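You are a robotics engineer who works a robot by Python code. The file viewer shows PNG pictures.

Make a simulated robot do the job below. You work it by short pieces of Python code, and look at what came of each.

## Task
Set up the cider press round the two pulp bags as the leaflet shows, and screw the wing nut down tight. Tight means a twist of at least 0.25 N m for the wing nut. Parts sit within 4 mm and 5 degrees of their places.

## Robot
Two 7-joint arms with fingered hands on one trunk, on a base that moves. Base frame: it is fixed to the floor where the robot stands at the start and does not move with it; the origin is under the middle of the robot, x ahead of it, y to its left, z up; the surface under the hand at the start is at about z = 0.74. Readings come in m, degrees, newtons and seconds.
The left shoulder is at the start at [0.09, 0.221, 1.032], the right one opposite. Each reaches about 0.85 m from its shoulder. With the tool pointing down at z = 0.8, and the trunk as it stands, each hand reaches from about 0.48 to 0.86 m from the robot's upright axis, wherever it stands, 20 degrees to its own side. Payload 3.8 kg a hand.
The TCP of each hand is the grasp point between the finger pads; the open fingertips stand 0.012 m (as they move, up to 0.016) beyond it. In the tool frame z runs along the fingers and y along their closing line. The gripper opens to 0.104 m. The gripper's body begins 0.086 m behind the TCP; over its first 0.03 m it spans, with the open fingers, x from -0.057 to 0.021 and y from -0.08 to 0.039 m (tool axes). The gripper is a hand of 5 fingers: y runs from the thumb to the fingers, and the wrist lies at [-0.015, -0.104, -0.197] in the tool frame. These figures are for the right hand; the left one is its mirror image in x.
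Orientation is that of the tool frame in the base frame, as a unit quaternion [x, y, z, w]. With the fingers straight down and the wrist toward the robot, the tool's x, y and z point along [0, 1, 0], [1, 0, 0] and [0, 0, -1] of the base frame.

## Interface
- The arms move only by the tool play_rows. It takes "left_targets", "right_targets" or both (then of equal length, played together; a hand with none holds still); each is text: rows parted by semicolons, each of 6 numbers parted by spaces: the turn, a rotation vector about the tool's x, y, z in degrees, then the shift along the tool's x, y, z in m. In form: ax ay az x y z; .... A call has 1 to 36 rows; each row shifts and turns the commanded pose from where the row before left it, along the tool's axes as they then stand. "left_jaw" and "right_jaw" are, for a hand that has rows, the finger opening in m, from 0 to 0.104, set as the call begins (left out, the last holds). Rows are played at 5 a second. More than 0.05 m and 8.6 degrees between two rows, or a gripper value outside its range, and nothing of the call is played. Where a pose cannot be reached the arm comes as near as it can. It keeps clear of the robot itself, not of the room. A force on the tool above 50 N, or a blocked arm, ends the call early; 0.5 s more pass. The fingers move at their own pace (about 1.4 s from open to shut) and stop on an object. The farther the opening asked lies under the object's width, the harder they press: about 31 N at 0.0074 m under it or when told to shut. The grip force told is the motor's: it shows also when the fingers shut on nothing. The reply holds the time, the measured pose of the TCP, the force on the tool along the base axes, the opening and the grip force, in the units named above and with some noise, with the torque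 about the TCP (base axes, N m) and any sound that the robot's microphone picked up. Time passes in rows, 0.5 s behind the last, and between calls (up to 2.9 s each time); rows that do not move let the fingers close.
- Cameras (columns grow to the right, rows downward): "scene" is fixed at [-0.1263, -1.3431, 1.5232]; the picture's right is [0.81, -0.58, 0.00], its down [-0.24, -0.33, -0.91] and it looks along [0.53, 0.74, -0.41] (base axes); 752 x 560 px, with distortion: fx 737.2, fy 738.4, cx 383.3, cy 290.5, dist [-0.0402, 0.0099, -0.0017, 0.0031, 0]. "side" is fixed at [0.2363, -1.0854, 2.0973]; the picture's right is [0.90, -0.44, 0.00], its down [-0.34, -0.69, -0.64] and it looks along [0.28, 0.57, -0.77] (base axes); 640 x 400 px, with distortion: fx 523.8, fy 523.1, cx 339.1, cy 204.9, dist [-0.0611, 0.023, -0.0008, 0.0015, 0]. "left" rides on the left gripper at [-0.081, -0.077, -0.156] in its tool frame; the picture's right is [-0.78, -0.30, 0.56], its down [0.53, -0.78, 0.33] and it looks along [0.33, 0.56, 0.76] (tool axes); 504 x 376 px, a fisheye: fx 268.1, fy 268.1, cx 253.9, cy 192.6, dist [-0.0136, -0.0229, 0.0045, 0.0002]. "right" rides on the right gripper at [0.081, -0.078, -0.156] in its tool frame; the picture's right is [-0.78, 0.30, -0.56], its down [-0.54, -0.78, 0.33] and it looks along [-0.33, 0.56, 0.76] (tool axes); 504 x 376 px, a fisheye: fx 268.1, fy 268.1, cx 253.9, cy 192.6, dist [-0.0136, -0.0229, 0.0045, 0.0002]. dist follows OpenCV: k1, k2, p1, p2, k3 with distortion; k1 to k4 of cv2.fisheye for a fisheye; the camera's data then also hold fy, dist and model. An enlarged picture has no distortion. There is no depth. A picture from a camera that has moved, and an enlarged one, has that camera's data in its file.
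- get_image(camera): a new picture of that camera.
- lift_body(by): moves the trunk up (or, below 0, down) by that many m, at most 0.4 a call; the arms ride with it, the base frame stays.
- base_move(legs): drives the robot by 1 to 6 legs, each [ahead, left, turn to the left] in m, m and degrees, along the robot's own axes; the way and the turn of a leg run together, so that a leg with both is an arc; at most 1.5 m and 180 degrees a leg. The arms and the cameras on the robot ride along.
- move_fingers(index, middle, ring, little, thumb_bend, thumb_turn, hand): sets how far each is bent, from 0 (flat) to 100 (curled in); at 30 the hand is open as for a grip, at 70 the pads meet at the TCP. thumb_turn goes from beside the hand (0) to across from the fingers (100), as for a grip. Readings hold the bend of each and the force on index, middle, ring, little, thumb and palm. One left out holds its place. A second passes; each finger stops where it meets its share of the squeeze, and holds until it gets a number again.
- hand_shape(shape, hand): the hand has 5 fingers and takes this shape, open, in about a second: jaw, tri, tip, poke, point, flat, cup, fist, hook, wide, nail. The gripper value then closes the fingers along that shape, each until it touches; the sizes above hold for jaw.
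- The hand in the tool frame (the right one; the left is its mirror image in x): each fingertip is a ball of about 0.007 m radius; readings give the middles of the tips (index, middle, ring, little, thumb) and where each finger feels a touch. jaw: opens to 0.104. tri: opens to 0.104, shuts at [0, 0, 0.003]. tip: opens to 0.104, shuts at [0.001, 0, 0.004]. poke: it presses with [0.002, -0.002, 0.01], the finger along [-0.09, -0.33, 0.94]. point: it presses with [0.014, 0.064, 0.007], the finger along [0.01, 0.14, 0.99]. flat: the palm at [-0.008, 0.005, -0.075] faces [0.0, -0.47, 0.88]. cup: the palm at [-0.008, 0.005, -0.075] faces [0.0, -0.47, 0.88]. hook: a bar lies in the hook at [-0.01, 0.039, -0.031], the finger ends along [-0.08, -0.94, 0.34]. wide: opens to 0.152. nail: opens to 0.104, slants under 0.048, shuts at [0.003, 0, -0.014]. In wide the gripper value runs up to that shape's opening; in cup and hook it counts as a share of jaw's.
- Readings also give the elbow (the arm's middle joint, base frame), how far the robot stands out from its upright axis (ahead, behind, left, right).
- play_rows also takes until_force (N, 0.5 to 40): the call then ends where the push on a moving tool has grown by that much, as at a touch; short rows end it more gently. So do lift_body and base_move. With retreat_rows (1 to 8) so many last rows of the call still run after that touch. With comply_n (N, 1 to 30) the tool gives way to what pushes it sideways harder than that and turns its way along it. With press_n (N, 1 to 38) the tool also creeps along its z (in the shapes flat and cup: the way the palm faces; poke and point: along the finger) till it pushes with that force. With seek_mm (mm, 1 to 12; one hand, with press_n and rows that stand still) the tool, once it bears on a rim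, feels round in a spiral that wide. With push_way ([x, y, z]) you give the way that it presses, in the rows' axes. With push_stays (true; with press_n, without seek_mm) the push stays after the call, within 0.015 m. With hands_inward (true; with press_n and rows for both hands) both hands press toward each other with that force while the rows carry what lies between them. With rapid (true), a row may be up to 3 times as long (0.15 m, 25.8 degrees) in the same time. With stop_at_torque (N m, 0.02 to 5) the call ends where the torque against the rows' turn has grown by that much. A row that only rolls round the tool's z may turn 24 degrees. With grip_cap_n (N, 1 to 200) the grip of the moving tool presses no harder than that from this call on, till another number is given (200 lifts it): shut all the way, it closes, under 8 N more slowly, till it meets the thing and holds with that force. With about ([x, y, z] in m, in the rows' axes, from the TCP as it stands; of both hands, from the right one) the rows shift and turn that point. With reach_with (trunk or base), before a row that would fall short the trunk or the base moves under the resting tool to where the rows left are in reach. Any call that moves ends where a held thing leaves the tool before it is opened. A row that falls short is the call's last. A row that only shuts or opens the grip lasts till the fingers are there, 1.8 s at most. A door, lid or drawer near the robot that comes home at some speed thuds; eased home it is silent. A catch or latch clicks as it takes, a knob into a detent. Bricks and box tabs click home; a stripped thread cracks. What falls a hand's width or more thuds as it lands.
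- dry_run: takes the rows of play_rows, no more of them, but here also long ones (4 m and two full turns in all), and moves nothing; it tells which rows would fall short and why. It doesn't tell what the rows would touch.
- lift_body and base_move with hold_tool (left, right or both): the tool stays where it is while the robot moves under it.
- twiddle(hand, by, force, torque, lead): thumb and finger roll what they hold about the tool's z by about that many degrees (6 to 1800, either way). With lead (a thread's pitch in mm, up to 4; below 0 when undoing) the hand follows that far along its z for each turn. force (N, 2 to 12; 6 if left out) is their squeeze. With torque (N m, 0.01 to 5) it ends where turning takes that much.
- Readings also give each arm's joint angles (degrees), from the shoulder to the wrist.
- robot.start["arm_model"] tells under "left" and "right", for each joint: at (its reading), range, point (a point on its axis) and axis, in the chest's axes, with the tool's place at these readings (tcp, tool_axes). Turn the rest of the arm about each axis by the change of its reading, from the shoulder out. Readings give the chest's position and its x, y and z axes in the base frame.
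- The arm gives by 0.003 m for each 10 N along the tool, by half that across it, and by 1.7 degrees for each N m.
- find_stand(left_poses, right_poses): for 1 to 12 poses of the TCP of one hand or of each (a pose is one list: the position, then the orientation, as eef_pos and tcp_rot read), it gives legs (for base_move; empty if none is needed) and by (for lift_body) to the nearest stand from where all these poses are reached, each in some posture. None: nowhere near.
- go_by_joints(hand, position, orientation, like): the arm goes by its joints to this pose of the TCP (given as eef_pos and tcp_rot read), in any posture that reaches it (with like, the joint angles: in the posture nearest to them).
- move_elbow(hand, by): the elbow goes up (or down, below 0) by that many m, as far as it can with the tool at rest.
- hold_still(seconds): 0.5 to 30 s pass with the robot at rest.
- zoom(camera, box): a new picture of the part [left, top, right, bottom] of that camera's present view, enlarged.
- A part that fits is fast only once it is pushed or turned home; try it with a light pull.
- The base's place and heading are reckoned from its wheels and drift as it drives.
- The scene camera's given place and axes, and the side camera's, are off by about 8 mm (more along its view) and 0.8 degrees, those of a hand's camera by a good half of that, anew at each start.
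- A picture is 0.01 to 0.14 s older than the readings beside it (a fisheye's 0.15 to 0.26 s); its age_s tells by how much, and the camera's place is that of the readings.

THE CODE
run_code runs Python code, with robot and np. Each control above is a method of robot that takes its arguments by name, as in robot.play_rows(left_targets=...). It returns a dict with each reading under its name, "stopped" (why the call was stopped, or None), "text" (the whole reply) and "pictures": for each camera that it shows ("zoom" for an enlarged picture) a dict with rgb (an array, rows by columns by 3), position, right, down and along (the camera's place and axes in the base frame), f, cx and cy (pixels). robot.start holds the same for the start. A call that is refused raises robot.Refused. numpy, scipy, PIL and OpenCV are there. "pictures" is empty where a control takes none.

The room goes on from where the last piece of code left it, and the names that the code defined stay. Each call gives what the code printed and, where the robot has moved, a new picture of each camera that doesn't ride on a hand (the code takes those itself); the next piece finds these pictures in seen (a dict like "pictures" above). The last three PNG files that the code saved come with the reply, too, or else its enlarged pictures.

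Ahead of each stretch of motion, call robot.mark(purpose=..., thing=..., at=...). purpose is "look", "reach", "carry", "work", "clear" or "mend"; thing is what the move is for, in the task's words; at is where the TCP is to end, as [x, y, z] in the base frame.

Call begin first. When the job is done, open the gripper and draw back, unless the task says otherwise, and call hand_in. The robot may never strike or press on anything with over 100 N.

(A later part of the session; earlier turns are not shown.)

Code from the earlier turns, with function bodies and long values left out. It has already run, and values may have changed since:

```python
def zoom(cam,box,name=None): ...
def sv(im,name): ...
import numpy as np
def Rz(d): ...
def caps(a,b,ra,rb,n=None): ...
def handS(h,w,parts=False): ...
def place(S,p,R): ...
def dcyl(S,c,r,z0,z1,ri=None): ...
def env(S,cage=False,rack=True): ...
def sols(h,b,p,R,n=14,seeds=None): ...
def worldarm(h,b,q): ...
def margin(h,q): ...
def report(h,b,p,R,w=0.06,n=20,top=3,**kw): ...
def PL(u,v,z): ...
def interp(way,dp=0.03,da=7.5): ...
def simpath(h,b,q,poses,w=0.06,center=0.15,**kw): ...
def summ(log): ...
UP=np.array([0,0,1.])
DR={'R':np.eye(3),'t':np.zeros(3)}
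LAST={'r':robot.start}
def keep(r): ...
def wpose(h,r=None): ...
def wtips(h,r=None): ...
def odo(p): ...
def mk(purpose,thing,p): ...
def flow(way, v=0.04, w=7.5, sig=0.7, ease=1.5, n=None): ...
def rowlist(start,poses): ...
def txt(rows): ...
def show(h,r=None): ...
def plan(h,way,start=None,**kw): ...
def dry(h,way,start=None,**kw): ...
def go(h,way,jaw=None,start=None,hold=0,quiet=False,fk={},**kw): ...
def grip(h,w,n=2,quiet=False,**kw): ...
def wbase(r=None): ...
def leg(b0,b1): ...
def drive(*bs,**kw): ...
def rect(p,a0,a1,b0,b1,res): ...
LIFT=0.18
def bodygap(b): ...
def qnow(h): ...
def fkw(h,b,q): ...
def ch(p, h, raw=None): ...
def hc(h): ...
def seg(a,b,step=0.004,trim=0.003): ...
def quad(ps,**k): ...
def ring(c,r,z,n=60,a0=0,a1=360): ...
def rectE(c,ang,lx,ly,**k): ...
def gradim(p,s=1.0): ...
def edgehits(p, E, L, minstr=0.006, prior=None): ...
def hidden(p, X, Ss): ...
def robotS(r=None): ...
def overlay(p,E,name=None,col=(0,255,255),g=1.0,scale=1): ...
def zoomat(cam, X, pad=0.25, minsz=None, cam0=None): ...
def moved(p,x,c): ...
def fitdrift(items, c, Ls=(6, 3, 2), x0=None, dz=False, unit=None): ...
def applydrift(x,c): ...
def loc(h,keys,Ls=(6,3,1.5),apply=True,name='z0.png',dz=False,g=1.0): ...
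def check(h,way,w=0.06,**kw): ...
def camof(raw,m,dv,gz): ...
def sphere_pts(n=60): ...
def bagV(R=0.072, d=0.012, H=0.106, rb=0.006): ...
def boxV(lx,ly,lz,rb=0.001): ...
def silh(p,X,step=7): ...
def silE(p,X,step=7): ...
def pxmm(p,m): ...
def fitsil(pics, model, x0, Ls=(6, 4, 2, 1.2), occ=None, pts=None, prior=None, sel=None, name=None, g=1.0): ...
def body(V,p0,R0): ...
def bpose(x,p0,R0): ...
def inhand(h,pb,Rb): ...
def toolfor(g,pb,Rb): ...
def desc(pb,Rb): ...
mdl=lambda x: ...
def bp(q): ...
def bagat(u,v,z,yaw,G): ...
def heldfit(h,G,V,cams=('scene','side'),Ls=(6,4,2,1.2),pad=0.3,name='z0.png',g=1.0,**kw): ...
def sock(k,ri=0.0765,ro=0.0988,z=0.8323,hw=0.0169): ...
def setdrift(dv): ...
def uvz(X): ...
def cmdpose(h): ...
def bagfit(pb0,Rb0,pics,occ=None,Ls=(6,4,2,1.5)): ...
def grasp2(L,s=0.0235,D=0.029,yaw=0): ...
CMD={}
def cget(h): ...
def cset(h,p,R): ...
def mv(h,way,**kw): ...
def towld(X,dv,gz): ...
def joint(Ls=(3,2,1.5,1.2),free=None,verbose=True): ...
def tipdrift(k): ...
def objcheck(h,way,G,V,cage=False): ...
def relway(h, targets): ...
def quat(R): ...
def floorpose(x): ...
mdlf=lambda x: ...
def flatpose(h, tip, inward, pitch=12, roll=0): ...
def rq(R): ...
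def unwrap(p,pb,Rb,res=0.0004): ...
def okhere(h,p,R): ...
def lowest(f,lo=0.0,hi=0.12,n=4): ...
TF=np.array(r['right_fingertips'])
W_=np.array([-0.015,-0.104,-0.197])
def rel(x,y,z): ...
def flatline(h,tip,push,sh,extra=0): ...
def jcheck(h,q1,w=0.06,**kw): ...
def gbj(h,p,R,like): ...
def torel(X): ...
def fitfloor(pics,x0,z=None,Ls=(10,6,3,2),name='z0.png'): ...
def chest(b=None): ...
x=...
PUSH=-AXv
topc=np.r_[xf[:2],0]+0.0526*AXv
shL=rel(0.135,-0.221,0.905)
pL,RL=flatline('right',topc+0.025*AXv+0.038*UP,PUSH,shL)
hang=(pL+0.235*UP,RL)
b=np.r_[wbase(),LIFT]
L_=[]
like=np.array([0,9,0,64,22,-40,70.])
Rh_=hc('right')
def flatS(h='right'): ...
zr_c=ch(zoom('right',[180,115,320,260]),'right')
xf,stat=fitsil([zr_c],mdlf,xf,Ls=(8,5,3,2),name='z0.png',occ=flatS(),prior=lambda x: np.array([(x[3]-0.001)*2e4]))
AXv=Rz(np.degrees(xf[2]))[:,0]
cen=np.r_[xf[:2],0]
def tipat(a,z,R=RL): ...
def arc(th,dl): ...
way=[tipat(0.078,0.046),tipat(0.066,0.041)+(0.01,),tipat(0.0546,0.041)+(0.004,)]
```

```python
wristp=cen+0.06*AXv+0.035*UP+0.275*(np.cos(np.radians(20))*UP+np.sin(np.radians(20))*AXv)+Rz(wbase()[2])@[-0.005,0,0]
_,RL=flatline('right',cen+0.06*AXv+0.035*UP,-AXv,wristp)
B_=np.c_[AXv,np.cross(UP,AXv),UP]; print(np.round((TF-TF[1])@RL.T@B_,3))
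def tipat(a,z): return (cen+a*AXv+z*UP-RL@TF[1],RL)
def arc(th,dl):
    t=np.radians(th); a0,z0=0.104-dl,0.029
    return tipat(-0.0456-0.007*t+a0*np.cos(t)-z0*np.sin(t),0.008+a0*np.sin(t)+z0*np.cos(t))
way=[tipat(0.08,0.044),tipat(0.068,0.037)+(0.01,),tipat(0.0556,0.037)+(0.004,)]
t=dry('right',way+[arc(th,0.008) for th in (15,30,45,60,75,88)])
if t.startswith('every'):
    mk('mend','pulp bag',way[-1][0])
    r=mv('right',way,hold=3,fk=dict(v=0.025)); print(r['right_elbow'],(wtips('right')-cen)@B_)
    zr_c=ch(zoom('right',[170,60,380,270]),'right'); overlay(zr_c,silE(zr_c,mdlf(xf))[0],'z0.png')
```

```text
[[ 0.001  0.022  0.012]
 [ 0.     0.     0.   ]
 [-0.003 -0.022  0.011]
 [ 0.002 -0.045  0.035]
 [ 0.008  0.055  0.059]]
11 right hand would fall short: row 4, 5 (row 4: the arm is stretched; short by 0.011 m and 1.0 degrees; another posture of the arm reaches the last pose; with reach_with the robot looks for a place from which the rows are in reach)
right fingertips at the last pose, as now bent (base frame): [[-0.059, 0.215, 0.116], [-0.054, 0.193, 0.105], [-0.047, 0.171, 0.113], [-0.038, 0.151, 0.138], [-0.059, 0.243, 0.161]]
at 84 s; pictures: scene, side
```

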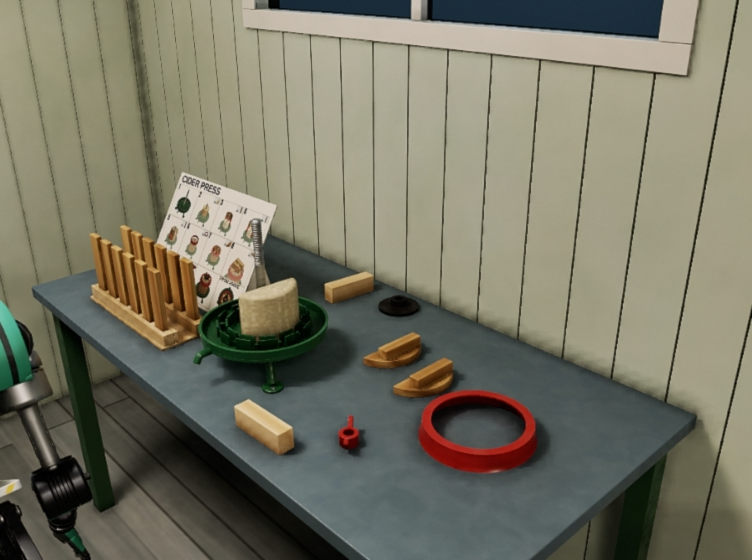

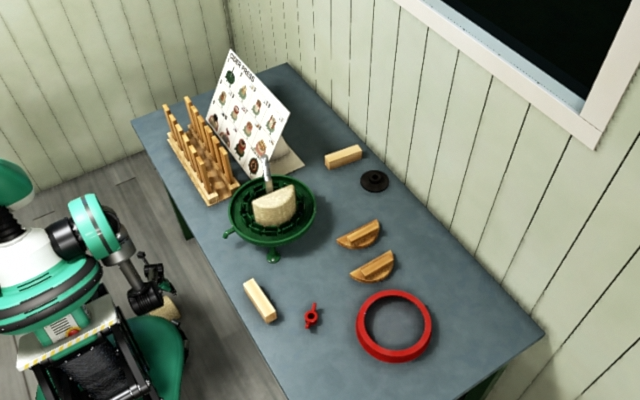

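```python
def Rroll(ro):
    wp=cen+0.06*AXv+0.035*UP+0.275*(np.cos(np.radians(ro))*UP+np.sin(np.radians(ro))*AXv)+Rz(wbase()[2])@[-0.018,0,0]
    return flatline('right',cen+0.06*AXv+0.035*UP,-AXv,wp)[1]
def tipat(a,z,ro=6): R=Rroll(ro); return (cen+a*AXv+z*UP-R@TF[1],R)
def arc(th,dl):
    t=np.radians(th); a0,z0=0.104-dl,0.029
    return tipat(-0.0456-0.007*t+a0*np.cos(t)-z0*np.sin(t),0.008+a0*np.sin(t)+z0*np.cos(t),6+0.22*th)
print(np.round((TF-TF[1])@Rroll(6).T@B_,3))
way=[tipat(0.08,0.046),tipat(0.068,0.037)+(0.01,),tipat(0.0566,0.037)+(0.004,)]
t=dry('right',way+[arc(th,0.008) for th in (15,30,45,60,75,88)])
if t.startswith('every'):
    mk('mend','pulp bag',way[-1][0])
    r=mv('right',way,hold=3,fk=dict(v=0.025)); print(r['right_elbow'],(wtips('right')-cen)@B_)
    zr_c=ch(zoom('right',[170,60,380,270]),'right'); overlay(zr_c,silE(zr_c,mdlf(xf))[0],'z0.png')
```

```text
[[-0.002  0.021  0.013]
 [ 0.     0.     0.   ]
 [-0.006 -0.022  0.009]
 [-0.007 -0.046  0.032]
 [-0.006  0.052  0.062]]
10 every row is in reach
right fingertips at the last pose, as now bent (base frame): [[-0.058, 0.214, 0.117], [-0.054, 0.193, 0.105], [-0.047, 0.171, 0.112], [-0.034, 0.15, 0.135], [-0.054, 0.241, 0.162]]
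right t=86.8 stop: None p [-0.0017  0.2232  0.113 ] yaw 20.7 z [-0.792 -0.172 -0.586] F [2.8, 2.4, -0.1] M [0.1, -0.27, 0.07] w 0.0 g 0.0 [1.5, 0.7, 1.3, 0.0, 0.1, 0.0] q [19.7, 10.9, 2.7, 49.8, 41.9, -46.0, 49.4] 
   >> left_mean force: [-0.2, -0.27, -0.01]
   >> right_mean force: [2.66, 1.21, 1.46]
   >> right_touch: [[0.0119, 0.0941, -0.0208], [-0.0115, 0.1028, -0.015], [-0.033, 0.0951, -0.0191], -, -]
   >> right joints allow a turn about the tool's z of: [40.0, -30.0]
[0.0747, 0.0247, 0.582] [[ 0.0612  0.022   0.0507]
 [ 0.0626  0.0012  0.0391]
 [ 0.062  -0.0217  0.0462]
 [ 0.0582 -0.0455  0.0701]
 [ 0.0549  0.0492  0.0973]]
at 87 s; pictures: scene, side, z0.png
```

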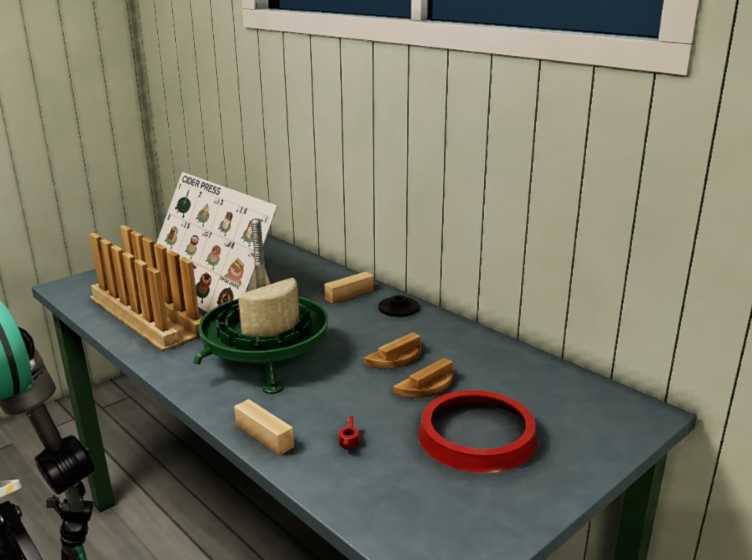

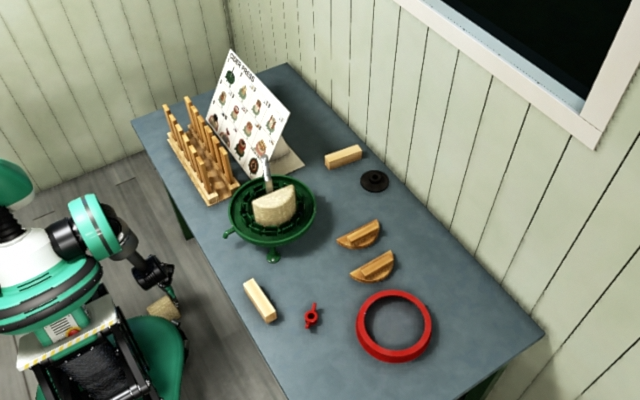

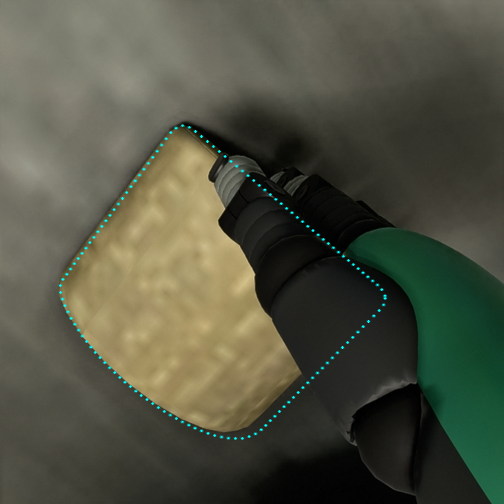

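```python
print((wpose('right')[0]-cget('right')[0])@B_,np.round(np.array(LAST['r']['right_fingertips'])-TF,4))
way=[arc(3,0.010),arc(8,0.013),arc(16,0.015),arc(24,0.015),arc(32,0.015)]
r=mv('right',way,hold=2,fk=dict(v=0.008,sig=0.4)); print(r['right_elbow'],(wtips('right')-cen)@B_)
zr_c=ch(zoom('right',[150,40,400,290]),'right'); sv(zr_c,'z0.png')
Lh=hc('left'); X=cen+0.04*UP; zl_c=zoomat('left',np.array([X+[0.13,0.13,0.1],X-[0.13,0.13,0.04],X+[0.13,-0.13,0.1],X-[0.13,-0.13,0.04]]),cam0=Lh); sv(zl_c,'z1.png')
sv(zoom('side',[135,275,200,335]),'z2.png')
```

```text
[0.0011 0.0014 0.0006] [[-0.0011  0.0032 -0.0038]
 [-0.0005  0.0017 -0.0038]
 [-0.0013  0.006  -0.0075]
 [-0.0009  0.0038 -0.0057]
 [-0.0048  0.0045 -0.0011]]
right t=89.9 stop: None p [-0.0375  0.2121  0.164 ] yaw 22.4 z [-0.859 -0.199 -0.471] F [0.3, 0.1, -0.8] M [-0.02, -0.01, 0.02] w 0.0961 g 0.0 [0.1, 0.1, 0.0, 0.0, 0.0, 0.0] q [11.4, 13.7, -1.2, 66.5, 48.3, -54.5, 55.4] 
   >> left_mean force: [0.0, -0.08, 0.11]
   >> right_mean force: [0.14, -0.1, 0.08]
   >> right joints allow a turn about the tool's z of: [60.0, -70.0]
[0.0903, -0.012, 0.5921] [[ 0.0126  0.0225  0.0911]
 [ 0.0132  0.0005  0.0787]
 [ 0.0127 -0.0228  0.0879]
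 [ 0.0147 -0.0463  0.1115]
 [ 0.0144  0.0484  0.1387]]
at 90 s; pictures: scene, side, z0.png, z1.png, z2.png
```

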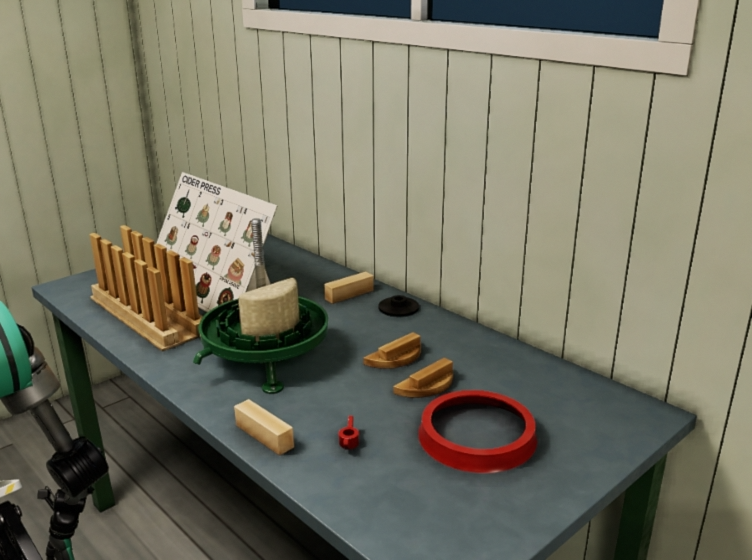

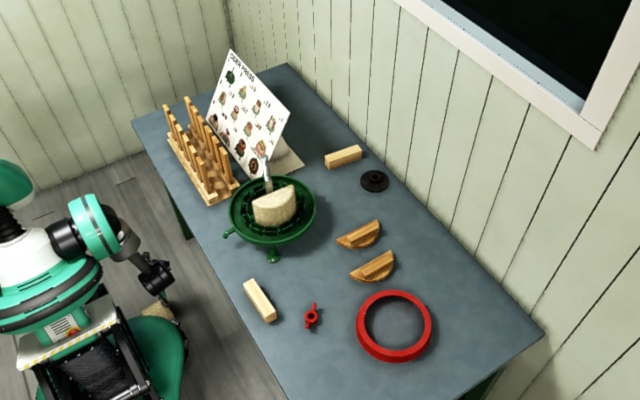

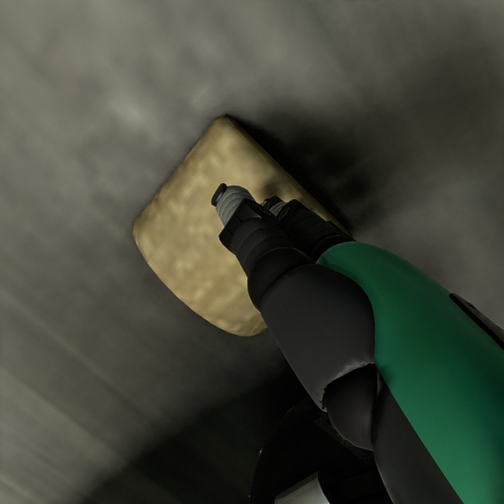

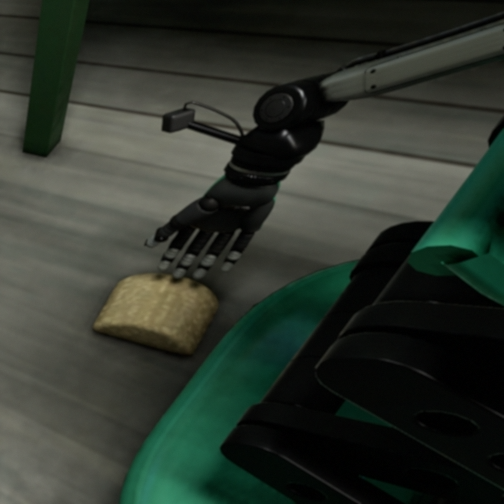

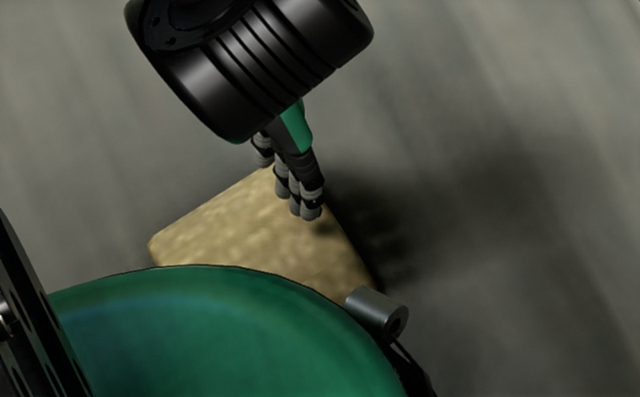

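```python
xf0=xf.copy()
xf,stat=fitsil([zr_c],mdlf,xf,Ls=(12,8,5,3,2),name='z0.png',occ=flatS(),prior=lambda x: np.array([(x[3]-0.001)*2e4])); print(xf,np.degrees(xf[2]),stat,torel([xf[0],xf[1],0]),(xf-xf0)[:2]@B_[:2,:2])
print(LAST['r']['right_bend'])
def dr_(h,p,R): 
    t=robot.dry_run(**{h+'_targets':txt(rowlist(cget(h),interp([cget(h),(p,R)],dp=0.06,da=15)))})['text']; return t.split('\n')[0]
print(LAST['r']['left_joint angles'],torel(wpose('left')[0]))
```

```text
[0.0165 0.22   0.2639 0.001 ] 15.118673466934105 [(55, 0.54)] [ 0.318  -0.2462  0.    ] [ 0.0002 -0.0009]
[0.0, 0.0, 0.0, 0.0, 70.0, 0.0]
[106.0, 133.5, -52.8, 114.3, 138.4, -83.1, -32.4] [0.3452 0.4618 0.8543]
at 90 s; pictures: z0.png
```

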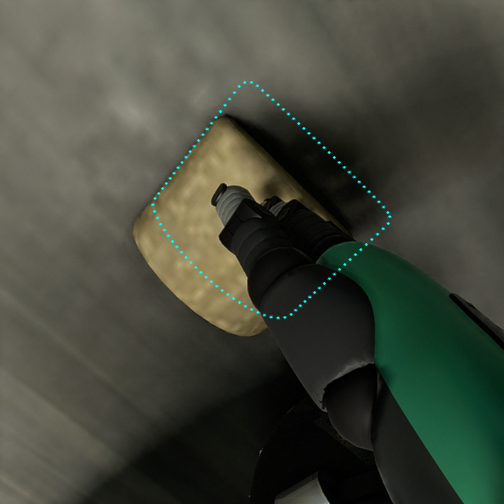

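```python
x0=xf.copy(); x0[:2]-=0.028*AXv[:2]
xf,stat=fitsil([zr_c],mdlf,x0,Ls=(10,6,3,2),name='z0.png',occ=flatS(),prior=lambda x: np.array([(x[3]-0.001)*2e4])); print(xf,np.degrees(xf[2]),stat,torel([xf[0],xf[1],0]))
TF=np.array(LAST['r']['right_fingertips']); print(TF,np.linalg.norm(TF-W_,axis=1))
TFh={'right':TF,'left':TF*[-1,1,1]}
def flat2(h,tip,inw,pitch=8,roll=10):
    # middle fingertip at tip; palm toward inw; the wrist lies 'roll' outward and 'pitch' behind
    n=np.array(inw,float); fwd=np.cross(UP,n) if h=='left' else np.cross(n,UP)
    d=-UP+np.tan(np.radians(roll))*n+np.tan(np.radians(pitch))*fwd; d/=np.linalg.norm(d); n=n-d*(n@d); n/=np.linalg.norm(n)
    a0=np.arctan2(TF[1,1]+0.104,TF[1,2]+0.197); y=np.sin(a0)*d-np.cos(a0)*n; z=np.cos(a0)*d+np.sin(a0)*n; R=np.c_[np.cross(y,z),y,z]
    return np.array(tip)-R@TFh[h][1],R
Y_=Rz(wbase()[2])[:,1]
for ro in (0,5,10,15): print(ro,np.round((TF-TF[1])@flat2('right',[0,0,0],Y_,8,ro)[1].T@Rz(wbase()[2]),4).tolist())
for xx in (0.34,0.36,0.38,0.40):
    for z in (0.02,0.03):
        print(xx,z,dr_('right',*flat2('right',rel(xx,-0.055,z),Y_,8,10))[:150])
```

```text
[-0.0078  0.2137  0.2488  0.001 ] 14.252662709944712 [(62, 0.25)] [ 0.3147 -0.2213  0.    ]
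[[ 0.0119  0.0965 -0.0238]
 [-0.0109  0.1064 -0.0192]
 [-0.0335  0.0967 -0.0238]
 [-0.0553  0.0755 -0.0375]
 [ 0.0411  0.0571 -0.0469]] [0.2663 0.2755 0.2657 0.2435 0.2272]
0 [[0.0211, 0.0029, 0.0136], [0.0, 0.0, 0.0], [-0.0238, 0.0027, 0.0071], [-0.0489, 0.006, 0.0289], [0.0438, 0.0107, 0.0622]]
5 [[0.0211, 0.002, 0.0138], [0.0, 0.0, 0.0], [-0.0239, 0.0018, 0.0073], [-0.0489, 0.0029, 0.0293], [0.0437, 0.0058, 0.0629]]
10 [[0.0211, 0.001, 0.0139], [0.0, 0.0, 0.0], [-0.0239, 0.0009, 0.0074], [-0.049, -0.0002, 0.0294], [0.0436, 0.001, 0.0632]]
15 [[0.0211, 0.0001, 0.014], [0.0, 0.0, 0.0], [-0.0239, -0.0, 0.0075], [-0.0489, -0.0033, 0.0292], [0.0436, -0.0039, 0.0631]]
0.34 0.02 right hand would fall short: row 4 (row 4: the arm would meet the robot's body; short by 0.04 m and 2.0 degrees; no clear posture reaches the last pos
0.34 0.03 right hand would fall short: row 4 (row 4: the arm would meet the robot's body; short by 0.039 m and 2.0 degrees; no clear posture reaches the last po
0.36 0.02 every row is in reach
0.36 0.03 every row is in reach
0.38 0.02 every row is in reach
0.38 0.03 every row is in reach
0.4 0.02 right hand would fall short: row 4 (row 4: the arm is stretched; short by 0.005 m and 0.0 degrees; no clear posture reaches the last pose from here; w
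0.4 0.03 every row is in reach
at 90 s; pictures: scene, side, z0.png
```

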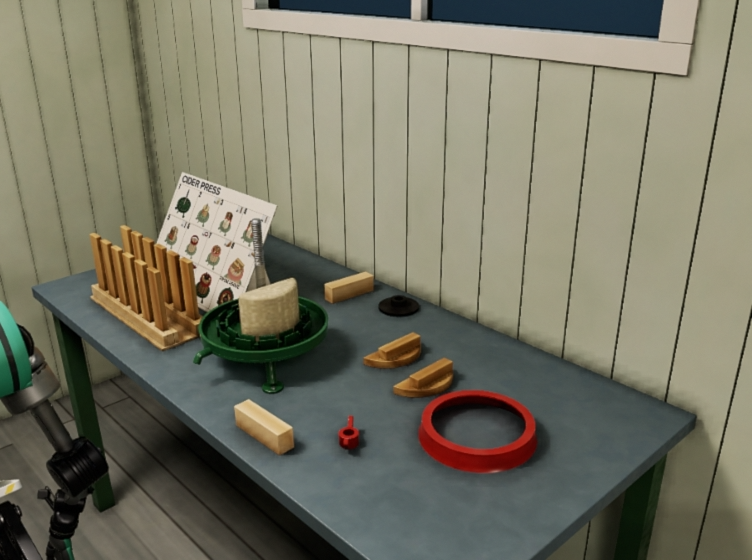

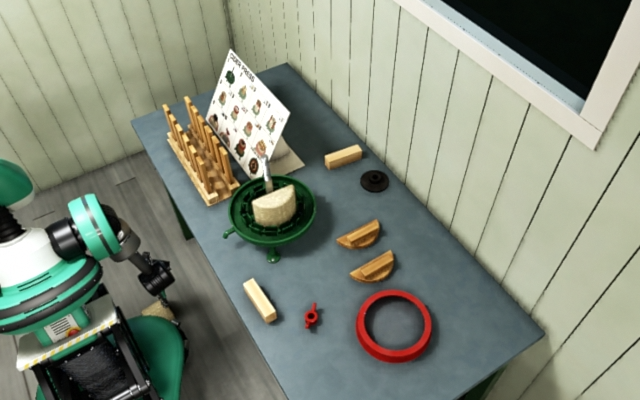

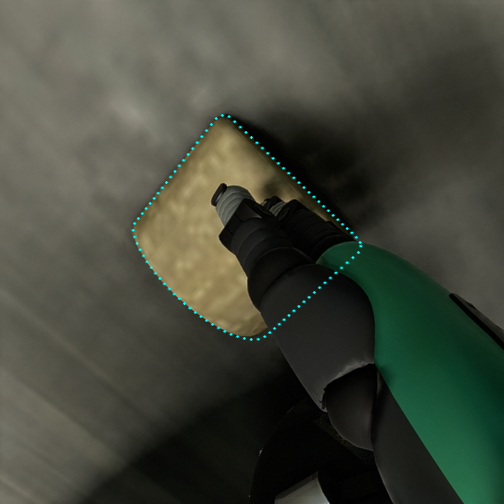

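```python
b=wbase(); r=drive(np.r_[rel(-0.082,0,0)[:2],b[2]]); CMD['right']=None; CMD['left']=None
r=keep(robot.hand_shape(shape='flat',hand='left'))
AXv=Rz(np.degrees(xf[2]))[:,0]; cen=np.r_[xf[:2],0]; print(torel(cen),torel(cen-0.22*AXv))
pLft=flat2('left',cen-(0.22+0.095)*AXv+0.12*UP,AXv,8,18)
b=np.r_[wbase(),LIFT]; L_=[]
for q in sols('left',b,*pLft,n=80):
    P,A=worldarm('left',b,q); L_.append((np.round(torel(P[3]),2),np.round(np.degrees(q)),round(margin('left',q))))
for l_ in sorted(L_,key=lambda t:-t[2])[:16]: print(l_)
print(LAST['r']['left_joint angles'])
sv(np.zeros((8,8,3),np.uint8),'z0.png')
```

```text
[[-0.082, -0.0, 0.0]] None [-0.1816 -0.2073 97.2558]
[ 0.3954 -0.2256  0.    ] [ 0.3686 -0.0072  0.    ]
(array([0.11, 0.33, 0.59]), array([ 19.,  25., -43.,  80.,  42., -30., 113.]), 48)
(array([0.12, 0.33, 0.59]), array([ 20.,  25., -44.,  80.,  42., -29., 114.]), 48)
(array([0.18, 0.36, 0.61]), array([ 35.,  34., -69.,  80.,  37., -20., 139.]), 33)
(array([0.18, 0.36, 0.61]), array([ 37.,  35., -72.,  80.,  36., -19., 143.]), 29)
(array([0.18, 0.36, 0.61]), array([ 37.,  35., -72.,  80.,  35., -19., 144.]), 28)
(array([0.1 , 0.31, 0.59]), array([  16.,   22.,  -37.,   80., -138.,   32.,  -73.]), 26)
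(array([0.13, 0.34, 0.6 ]), array([  23.,   28.,  -50.,   80., -138.,   27.,  -61.]), 26)
(array([0.11, 0.32, 0.59]), array([  19.,   24.,  -42.,   80., -138.,   30.,  -68.]), 26)
(array([0.1 , 0.31, 0.59]), array([  15.,   20.,  -35.,   80., -139.,   33.,  -75.]), 25)
(array([0.07, 0.25, 0.59]), array([   9.,    8.,  -19.,   80., -142.,   41.,  -90.]), 22)
(array([0.17, 0.36, 0.61]), array([  33.,   33.,  -67.,   80., -142.,   21.,  -43.]), 22)
(array([0.05, 0.21, 0.59]), array([  7.,  -2.,  -7.,  80.,  33., -47.,  78.]), 21)
(array([0.06, 0.21, 0.59]), array([   7.,   -2.,   -8.,   80., -146.,   46., -101.]), 18)
(array([0.19, 0.37, 0.61]), array([  39.,   35.,  -76.,   80., -147.,   18.,  -31.]), 17)
(array([0.05, 0.19, 0.59]), array([  6.,  -6.,  -3.,  80.,  31., -48.,  74.]), 17)
(array([0.32, 0.34, 0.66]), array([  75.,   27., -131.,   80.,  -31.,  -17., -106.]), 16)
[106.0, 133.5, -52.8, 114.3, 138.4, -83.1, -32.4]
at 92 s; pictures: scene, side, z0.png
```

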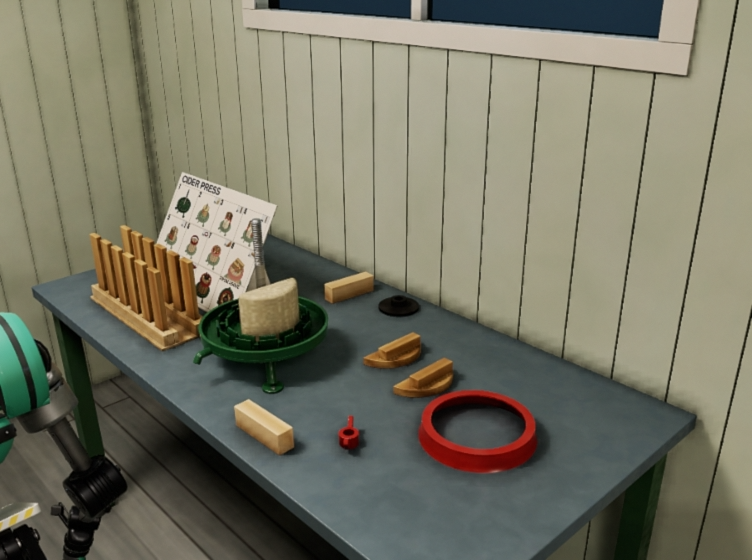

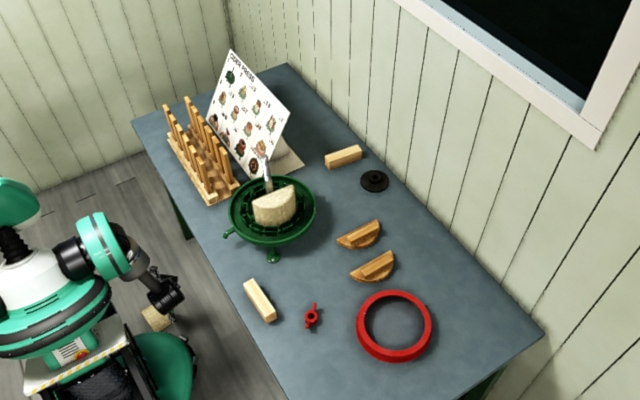

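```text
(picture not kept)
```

```python
like=np.array([17,22,-38,80,42,-32,107.]); q0=qnow('left')
print(np.round([torel(fkw('left',b,q0+(np.radians(like)-q0)*t)[0]) for t in np.linspace(0,1,7)],2).tolist())
mk('mend','pulp bag',pLft[0])
r=gbj('left',*pLft,like); print(torel(wtips('left')[1]))
X=mdlf(xf)[::11]; zr_c=zoomat('right',X,pad=0.5); zl_c=zoomat('left',X,pad=0.5)
xf,stat=fitsil([zr_c,zl_c],mdlf,xf,Ls=(10,6,3,2),name='z0.png',occ=np.vstack([flatS('right'),flatS('left')]),prior=lambda x: np.array([(x[3]-0.001)*2e3])); print(xf,np.degrees(xf[2]),stat,torel([xf[0],xf[1],0]))
```

```text
[[0.34, 0.46, 0.85], [0.44, 0.46, 0.78], [0.52, 0.42, 0.66], [0.56, 0.35, 0.53], [0.54, 0.26, 0.39], [0.47, 0.14, 0.28], [0.37, 0.03, 0.22]]
left t=96.7 stop: None p [-0.2558  0.1489  0.212 ] yaw 176.2 z [ 0.881  0.28  -0.382] F [-0.4, -0.5, 0.2] M [0.01, 0.01, -0.04] w 0.0 g 0.1 [0.0, 0.0, 0.0, 0.1, 0.1, 0.1] q [16.8, 22.2, -38.4, 79.3, 41.8, -31.7, 107.9] 
[0.3585 0.0864 0.1211]
[-0.0117  0.212   0.2355  0.    ] 13.494482637152068 [(95, 0.56), (126, 1.22)] [ 0.3943 -0.2215  0.    ]
at 97 s; pictures: scene, side, z0.png
```

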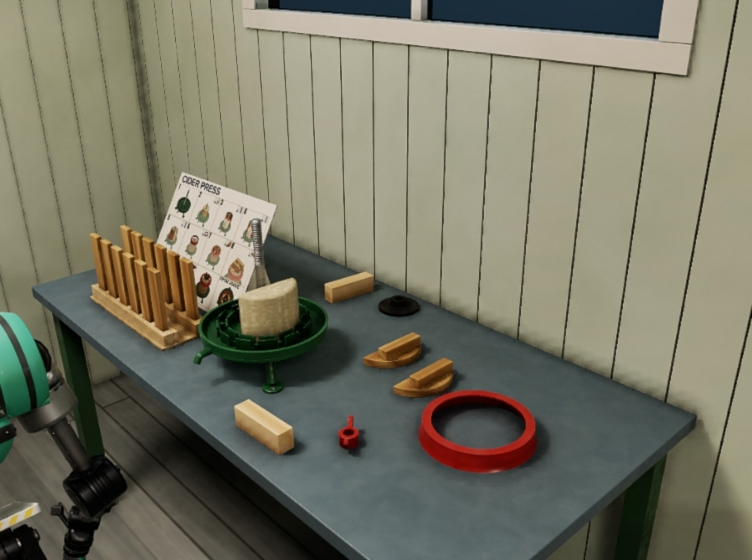

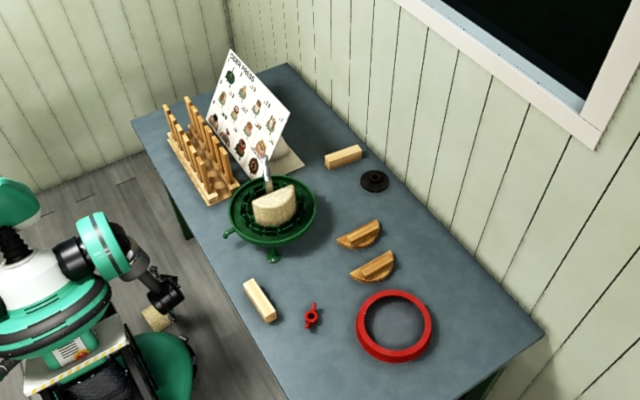

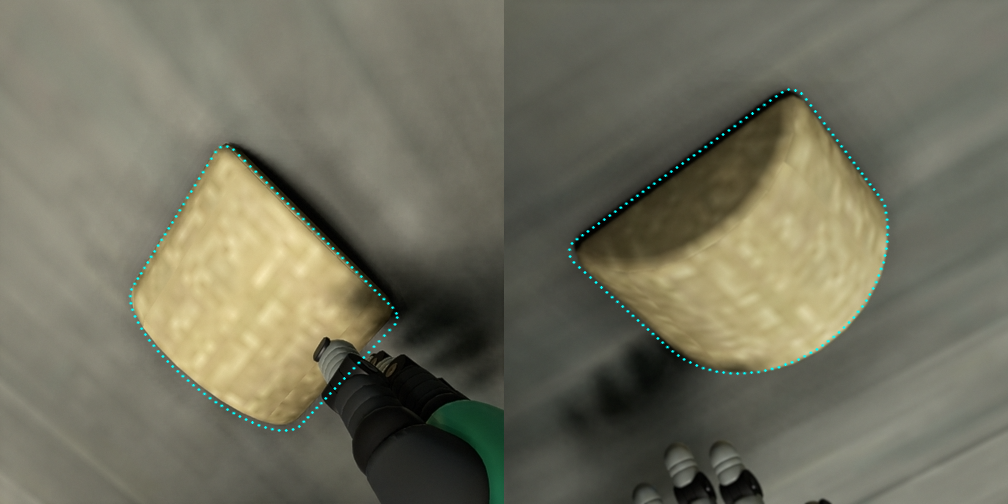

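```python
def mv2(wl,wr,jl=None,jr=None,hold=0,fk={},dryonly=False,**kw):
    sl,sr=cget('left'),cget('right')
    n=max(len(flow([sl]+wl,**fk)),len(flow([sr]+wr,**fk)))
    rl=rowlist(sl,flow([sl]+wl,n=n,**fk))+[np.zeros(6)]*hold; rr=rowlist(sr,flow([sr]+wr,n=n,**fk))+[np.zeros(6)]*hold
    if dryonly:
        t=robot.dry_run(left_targets=txt(rl[:36]),right_targets=txt(rr[:36]))['text']; print(len(rl),t.split('\n')[0:2]); return t
    while rl:
        a=dict(left_targets=txt(rl[:36]),right_targets=txt(rr[:36])); rl,rr=rl[36:],rr[36:]
        if jl is not None: a['left_jaw']=jl
        if jr is not None: a['right_jaw']=jr
        r=keep(robot.play_rows(**a,**kw))
        if r['stopped']: break
    if r['stopped'] or 'short' in r['text'] or 'press_n' in kw: CMD['left']=CMD['right']=None
    else: cset('left',*wl[-1][:2]); cset('right',*wr[-1][:2])
    show('left',r); show('right',r); return r
AXv=Rz(np.degrees(xf[2]))[:,0]; cen=np.r_[xf[:2],0]; B_=np.c_[AXv,np.cross(UP,AXv),UP]; print((wtips('right')-cen)@B_)
DP=0.21
wr=[flat2('right',cen+0.082*AXv+0.075*UP,-AXv,12,4),flat2('right',cen+0.078*AXv+0.032*UP,-AXv,12,4)+(0.02,),flat2('right',cen+0.055*AXv+0.028*UP,-AXv,12,6)+(0.012,),flat2('right',cen+(0.06-DP)*AXv+0.024*UP,-AXv,8,18)+(0.018,)]
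wl=[flat2('left',cen-(DP+0.082)*AXv+0.026*UP,AXv,8,17)]
t=mv2(wl,wr,dryonly=True,fk=dict(sig=0.5))
if t.startswith('every'):
    r=mv2(wl,wr,fk=dict(sig=0.5))
    x0=xf.copy(); x0[:2]-=DP*AXv[:2]; X=mdlf(x0)[::11]; zr_c=zoomat('right',X,pad=0.5); zl_c=zoomat('left',X,pad=0.5)
    xf,stat=fitsil([zr_c,zl_c],mdlf,x0,Ls=(12,8,5,3,2),name='z0.png',occ=np.vstack([flatS('right'),flatS('left')]),prior=lambda x: np.array([(x[3]-0.001)*2e3])); print(xf,np.degrees(xf[2]),stat,torel([xf[0],xf[1],0]))
    AXv=Rz(np.degrees(xf[2]))[:,0]; cen=np.r_[xf[:2],0]; B_=np.c_[AXv,np.cross(UP,AXv),UP]; print((wtips('right')-cen)@B_,(wtips('left')-cen)@B_)
```

```text
[[ 0.0299 -0.0575  0.0917]
 [ 0.0311 -0.0795  0.0793]
 [ 0.0312 -0.1027  0.0884]
 [ 0.034  -0.1262  0.112 ]
 [ 0.0309 -0.0315  0.1393]]
18 ['every row is in reach', 'left fingertips at the last pose, as now bent (base frame): [[-0.296, 0.159, 0.043], [-0.29, 0.14, 0.029], [-0.285, 0.117, 0.036], [-0.282, 0.091, 0.056], [-0.305, 0.18, 0.091]]']
left t=100.3 stop: stopped in row 16 (right hand): the arm was blocked (hand on something outside); the commanded pose is now the measured one p [-0.2401  0.1529  0.1334] yaw 175.7 z [ 0.881  0.27  -0.389] F [0.3, 0.3, -0.6] M [0.01, 0.04, 0.02] w 0.0 g 0.0 [0.0, 0.1, 0.1, 0.0, 0.0, 0.1] q [29.1, 10.6, -44.2, 47.4, 63.0, -20.5, 84.0] 
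   >> left joints allow a turn about the tool's z of: [10.0, -20.0]
   >> right joints allow a turn about the tool's z of: [20.0, -10.0]
   >> stops so far: 1
   >> stopped in row 16 (right hand): the arm was blocked (hand on something outside); the commanded pose is now the measured one
right t=100.3 stop: stopped in row 16 (right hand): the arm was blocked (hand on something outside); the commanded pose is now the measured one p [-0.1585  0.1758  0.1104] yaw 30.7 z [-0.886 -0.137 -0.443] F [0.3, 0.1, 0.3] M [0.02, 0.0, -0.04] w 0.0961 g 0.1 [0.0, 0.0, 0.0, 0.1, 0.0, 0.0] q [33.0, -0.8, -3.1, 31.4, 48.3, -36.2, 44.6] 
   >> left joints allow a turn about the tool's z of: [10.0, -20.0]
   >> right joints allow a turn about the tool's z of: [20.0, -10.0]
   >> stops so far: 1
   >> stopped in row 16 (right hand): the arm was blocked (hand on something outside); the commanded pose is now the measured one
[-0.2043  0.1649  0.2858  0.0006] 16.374764029812567 [(61, 0.69), (64, 0.81)] [ 0.3719 -0.0246  0.    ]
[[ 0.1132  0.017   0.0394]
 [ 0.112  -0.0031  0.0233]
 [ 0.1101 -0.0256  0.0297]
 [ 0.1118 -0.0526  0.0517]
 [ 0.1169  0.0392  0.0873]] [[-0.097   0.0241  0.057 ]
 [-0.0961  0.0046  0.0429]
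 [-0.0988 -0.0198  0.0504]
 [-0.1027 -0.0454  0.0705]
 [-0.1016  0.0477  0.1061]]
at 100 s; pictures: scene, side, z0.png
```

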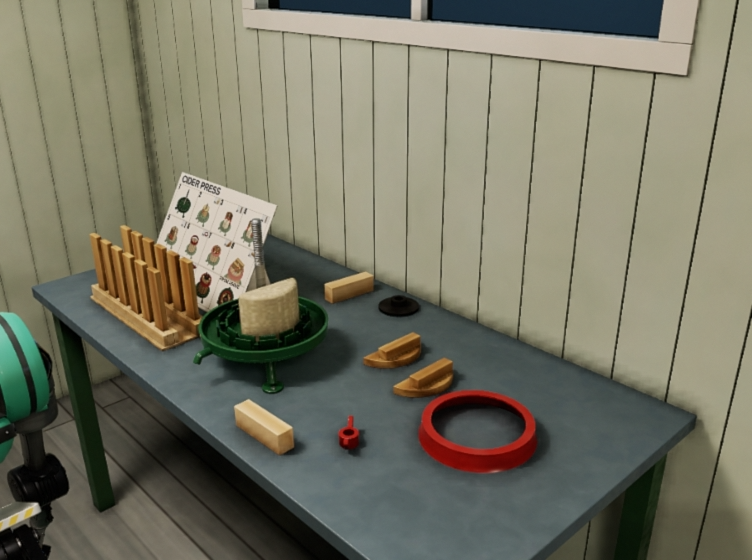

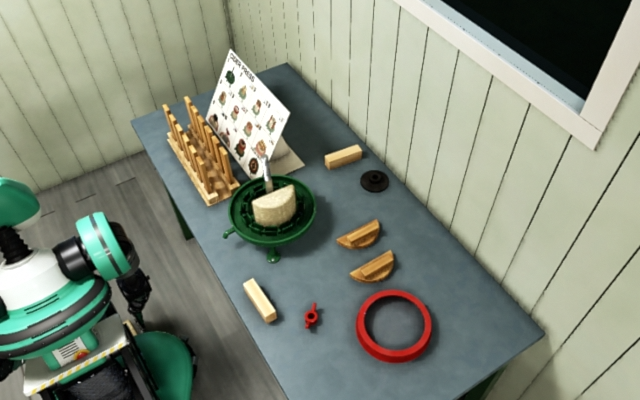

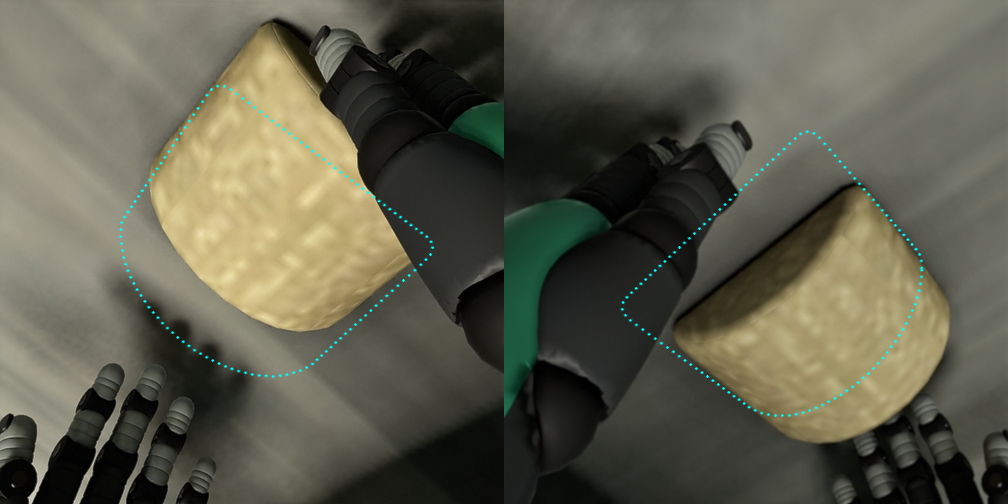

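```python
def flooradj(x0,Ls=(12,8,5,3,2)):
    global xf,AXv,cen,B_,zr_c,zl_c
    X=mdlf(x0)[::11]; zr_c=zoomat('right',X,pad=0.5); zl_c=zoomat('left',X,pad=0.5)
    xf,stat=fitsil([zr_c,zl_c],mdlf,x0,Ls=Ls,name='z0.png',occ=np.vstack([flatS('right'),flatS('left')]),prior=lambda x: np.array([(x[3]-0.001)*2e3])); print(xf,np.degrees(xf[2]),stat,torel([xf[0],xf[1],0]))
    AXv=Rz(np.degrees(xf[2]))[:,0]; cen=np.r_[xf[:2],0]; B_=np.c_[AXv,np.cross(UP,AXv),UP]; print((wtips('right')-cen)@B_,(wtips('left')-cen)@B_)
x0=xf.copy(); x0[:2]+=0.038*AXv[:2]; x0[2]=np.radians(17); flooradj(x0)
print(LAST['r']['right_elbow'],LAST['r']['left_elbow'],LAST['r']['chest position'],LAST['r']['trunk travel left (down, up)'])
```

```text
[-0.1705  0.1757  0.2209 -0.0002] 12.656309758555976 [(59, 0.29), (120, 0.38)] [ 0.3783 -0.0595  0.    ]
[[ 0.0765  0.0212  0.0394]
 [ 0.0766  0.0011  0.0233]
 [ 0.0762 -0.0215  0.0297]
 [ 0.0797 -0.0484  0.0517]
 [ 0.0788  0.0435  0.0873]] [[-0.1337  0.0147  0.057 ]
 [-0.1316 -0.0048  0.0429]
 [-0.1327 -0.0293  0.0504]
 [-0.1348 -0.0551  0.0705]
 [-0.1398  0.0379  0.1061]]
[0.0136, 0.0051, 0.5776] [-0.4486, -0.0833, 0.5787] [-0.1917, -0.0981, 0.8901] [0.0, 0.456]
at 100 s; pictures: z0.png
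```

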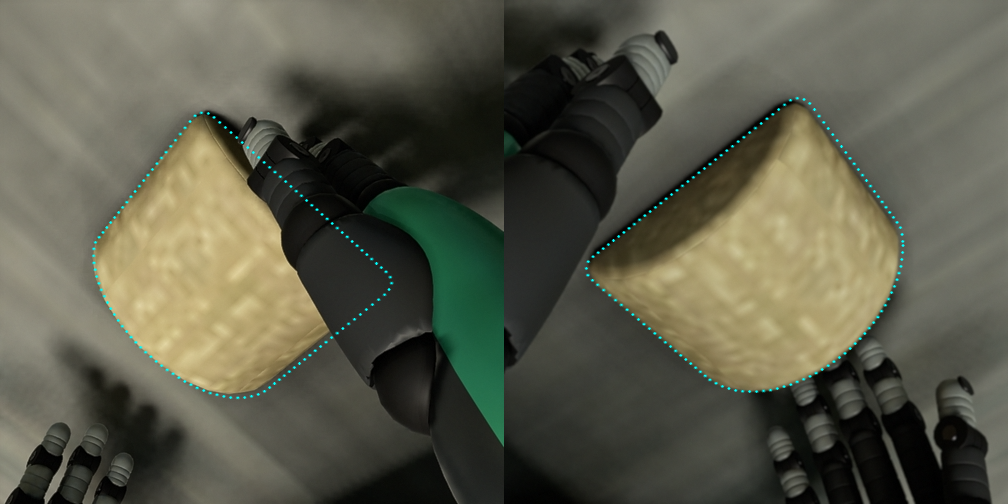

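```python
DP=0.04
wr=[flat2('right',cen+(0.0595-DP)*AXv+0.025*UP,-AXv,8,19)]
wl=[flat2('left',cen-(DP+0.064)*AXv+0.025*UP,AXv,8,19)]
t=mv2(wl,wr,dryonly=True,fk=dict(v=0.008))
if t.startswith('every'):
    r=mv2(wl,wr,fk=dict(v=0.008),hold=2)
    x0=xf.copy(); x0[:2]-=DP*AXv[:2]; flooradj(x0,(8,5,3,2))
```

```text
8 ['every row is in reach', 'left fingertips at the last pose, as now bent (base frame): [[-0.272, 0.168, 0.042], [-0.266, 0.149, 0.027], [-0.262, 0.126, 0.034], [-0.26, 0.1, 0.055], [-0.283, 0.189, 0.09]]']
left t=101.5 stop: stopped in row 4 (right hand): the arm was blocked (hand on something outside); the commanded pose is now the measured one p [-0.2347  0.1549  0.1306] yaw 175.2 z [ 0.884  0.267 -0.385] F [0.5, -0.2, 0.5] M [-0.01, 0.03, 0.0] w 0.0 g 0.0 [0.0, 0.0, 0.0, 0.0, 0.0, 0.1] q [30.0, 9.3, -44.4, 44.9, 65.9, -20.0, 80.6] 
   >> right_touch: [-, [-0.011, 0.0999, -0.0108], -, -, -]
   >> left joints allow a turn about the tool's z of: [10.0, -20.0]
   >> right joints allow a turn about the tool's z of: [20.0, 0.0]
   >> stops so far: 2
   >> stopped in row 4 (right hand): the arm was blocked (hand on something outside); the commanded pose is now the measured one
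right t=101.5 stop: stopped in row 4 (right hand): the arm was blocked (hand on something outside); the commanded pose is now the measured one p [-0.1688  0.1722  0.1112] yaw 30.7 z [-0.892 -0.139 -0.429] F [1.6, 0.0, -0.4] M [-0.02, -0.08, 0.01] w 0.0001 g 0.1 [0.0, 1.4, 0.0, 0.1, 0.1, 0.0] q [33.5, -1.5, -3.0, 30.3, 48.6, -36.2, 44.3] 
   >> right_touch: [-, [-0.011, 0.0999, -0.0108], -, -, -]
   >> left joints allow a turn about the tool's z of: [10.0, -20.0]
   >> right joints allow a turn about the tool's z of: [20.0, 0.0]
   >> stops so far: 2
   >> stopped in row 4 (right hand): the arm was blocked (hand on something outside); the commanded pose is now the measured one
[-0.2048  0.1673  0.2391  0.0009] 13.699715664685222 [(55, 0.63), (64, 1.43)] [ 0.3744 -0.0242  0.    ]
[[ 0.1005  0.0187  0.0375]
 [ 0.0959 -0.0026  0.0243]
 [ 0.1005 -0.026   0.0293]
 [ 0.1022 -0.0512  0.0516]
 [ 0.1037  0.0409  0.0868]] [[-0.0919  0.0181  0.054 ]
 [-0.0902 -0.0015  0.0399]
 [-0.0919 -0.0259  0.0474]
 [-0.0947 -0.0517  0.0674]
 [-0.0977  0.0414  0.1031]]
at 102 s; pictures: scene, side, z0.png
```

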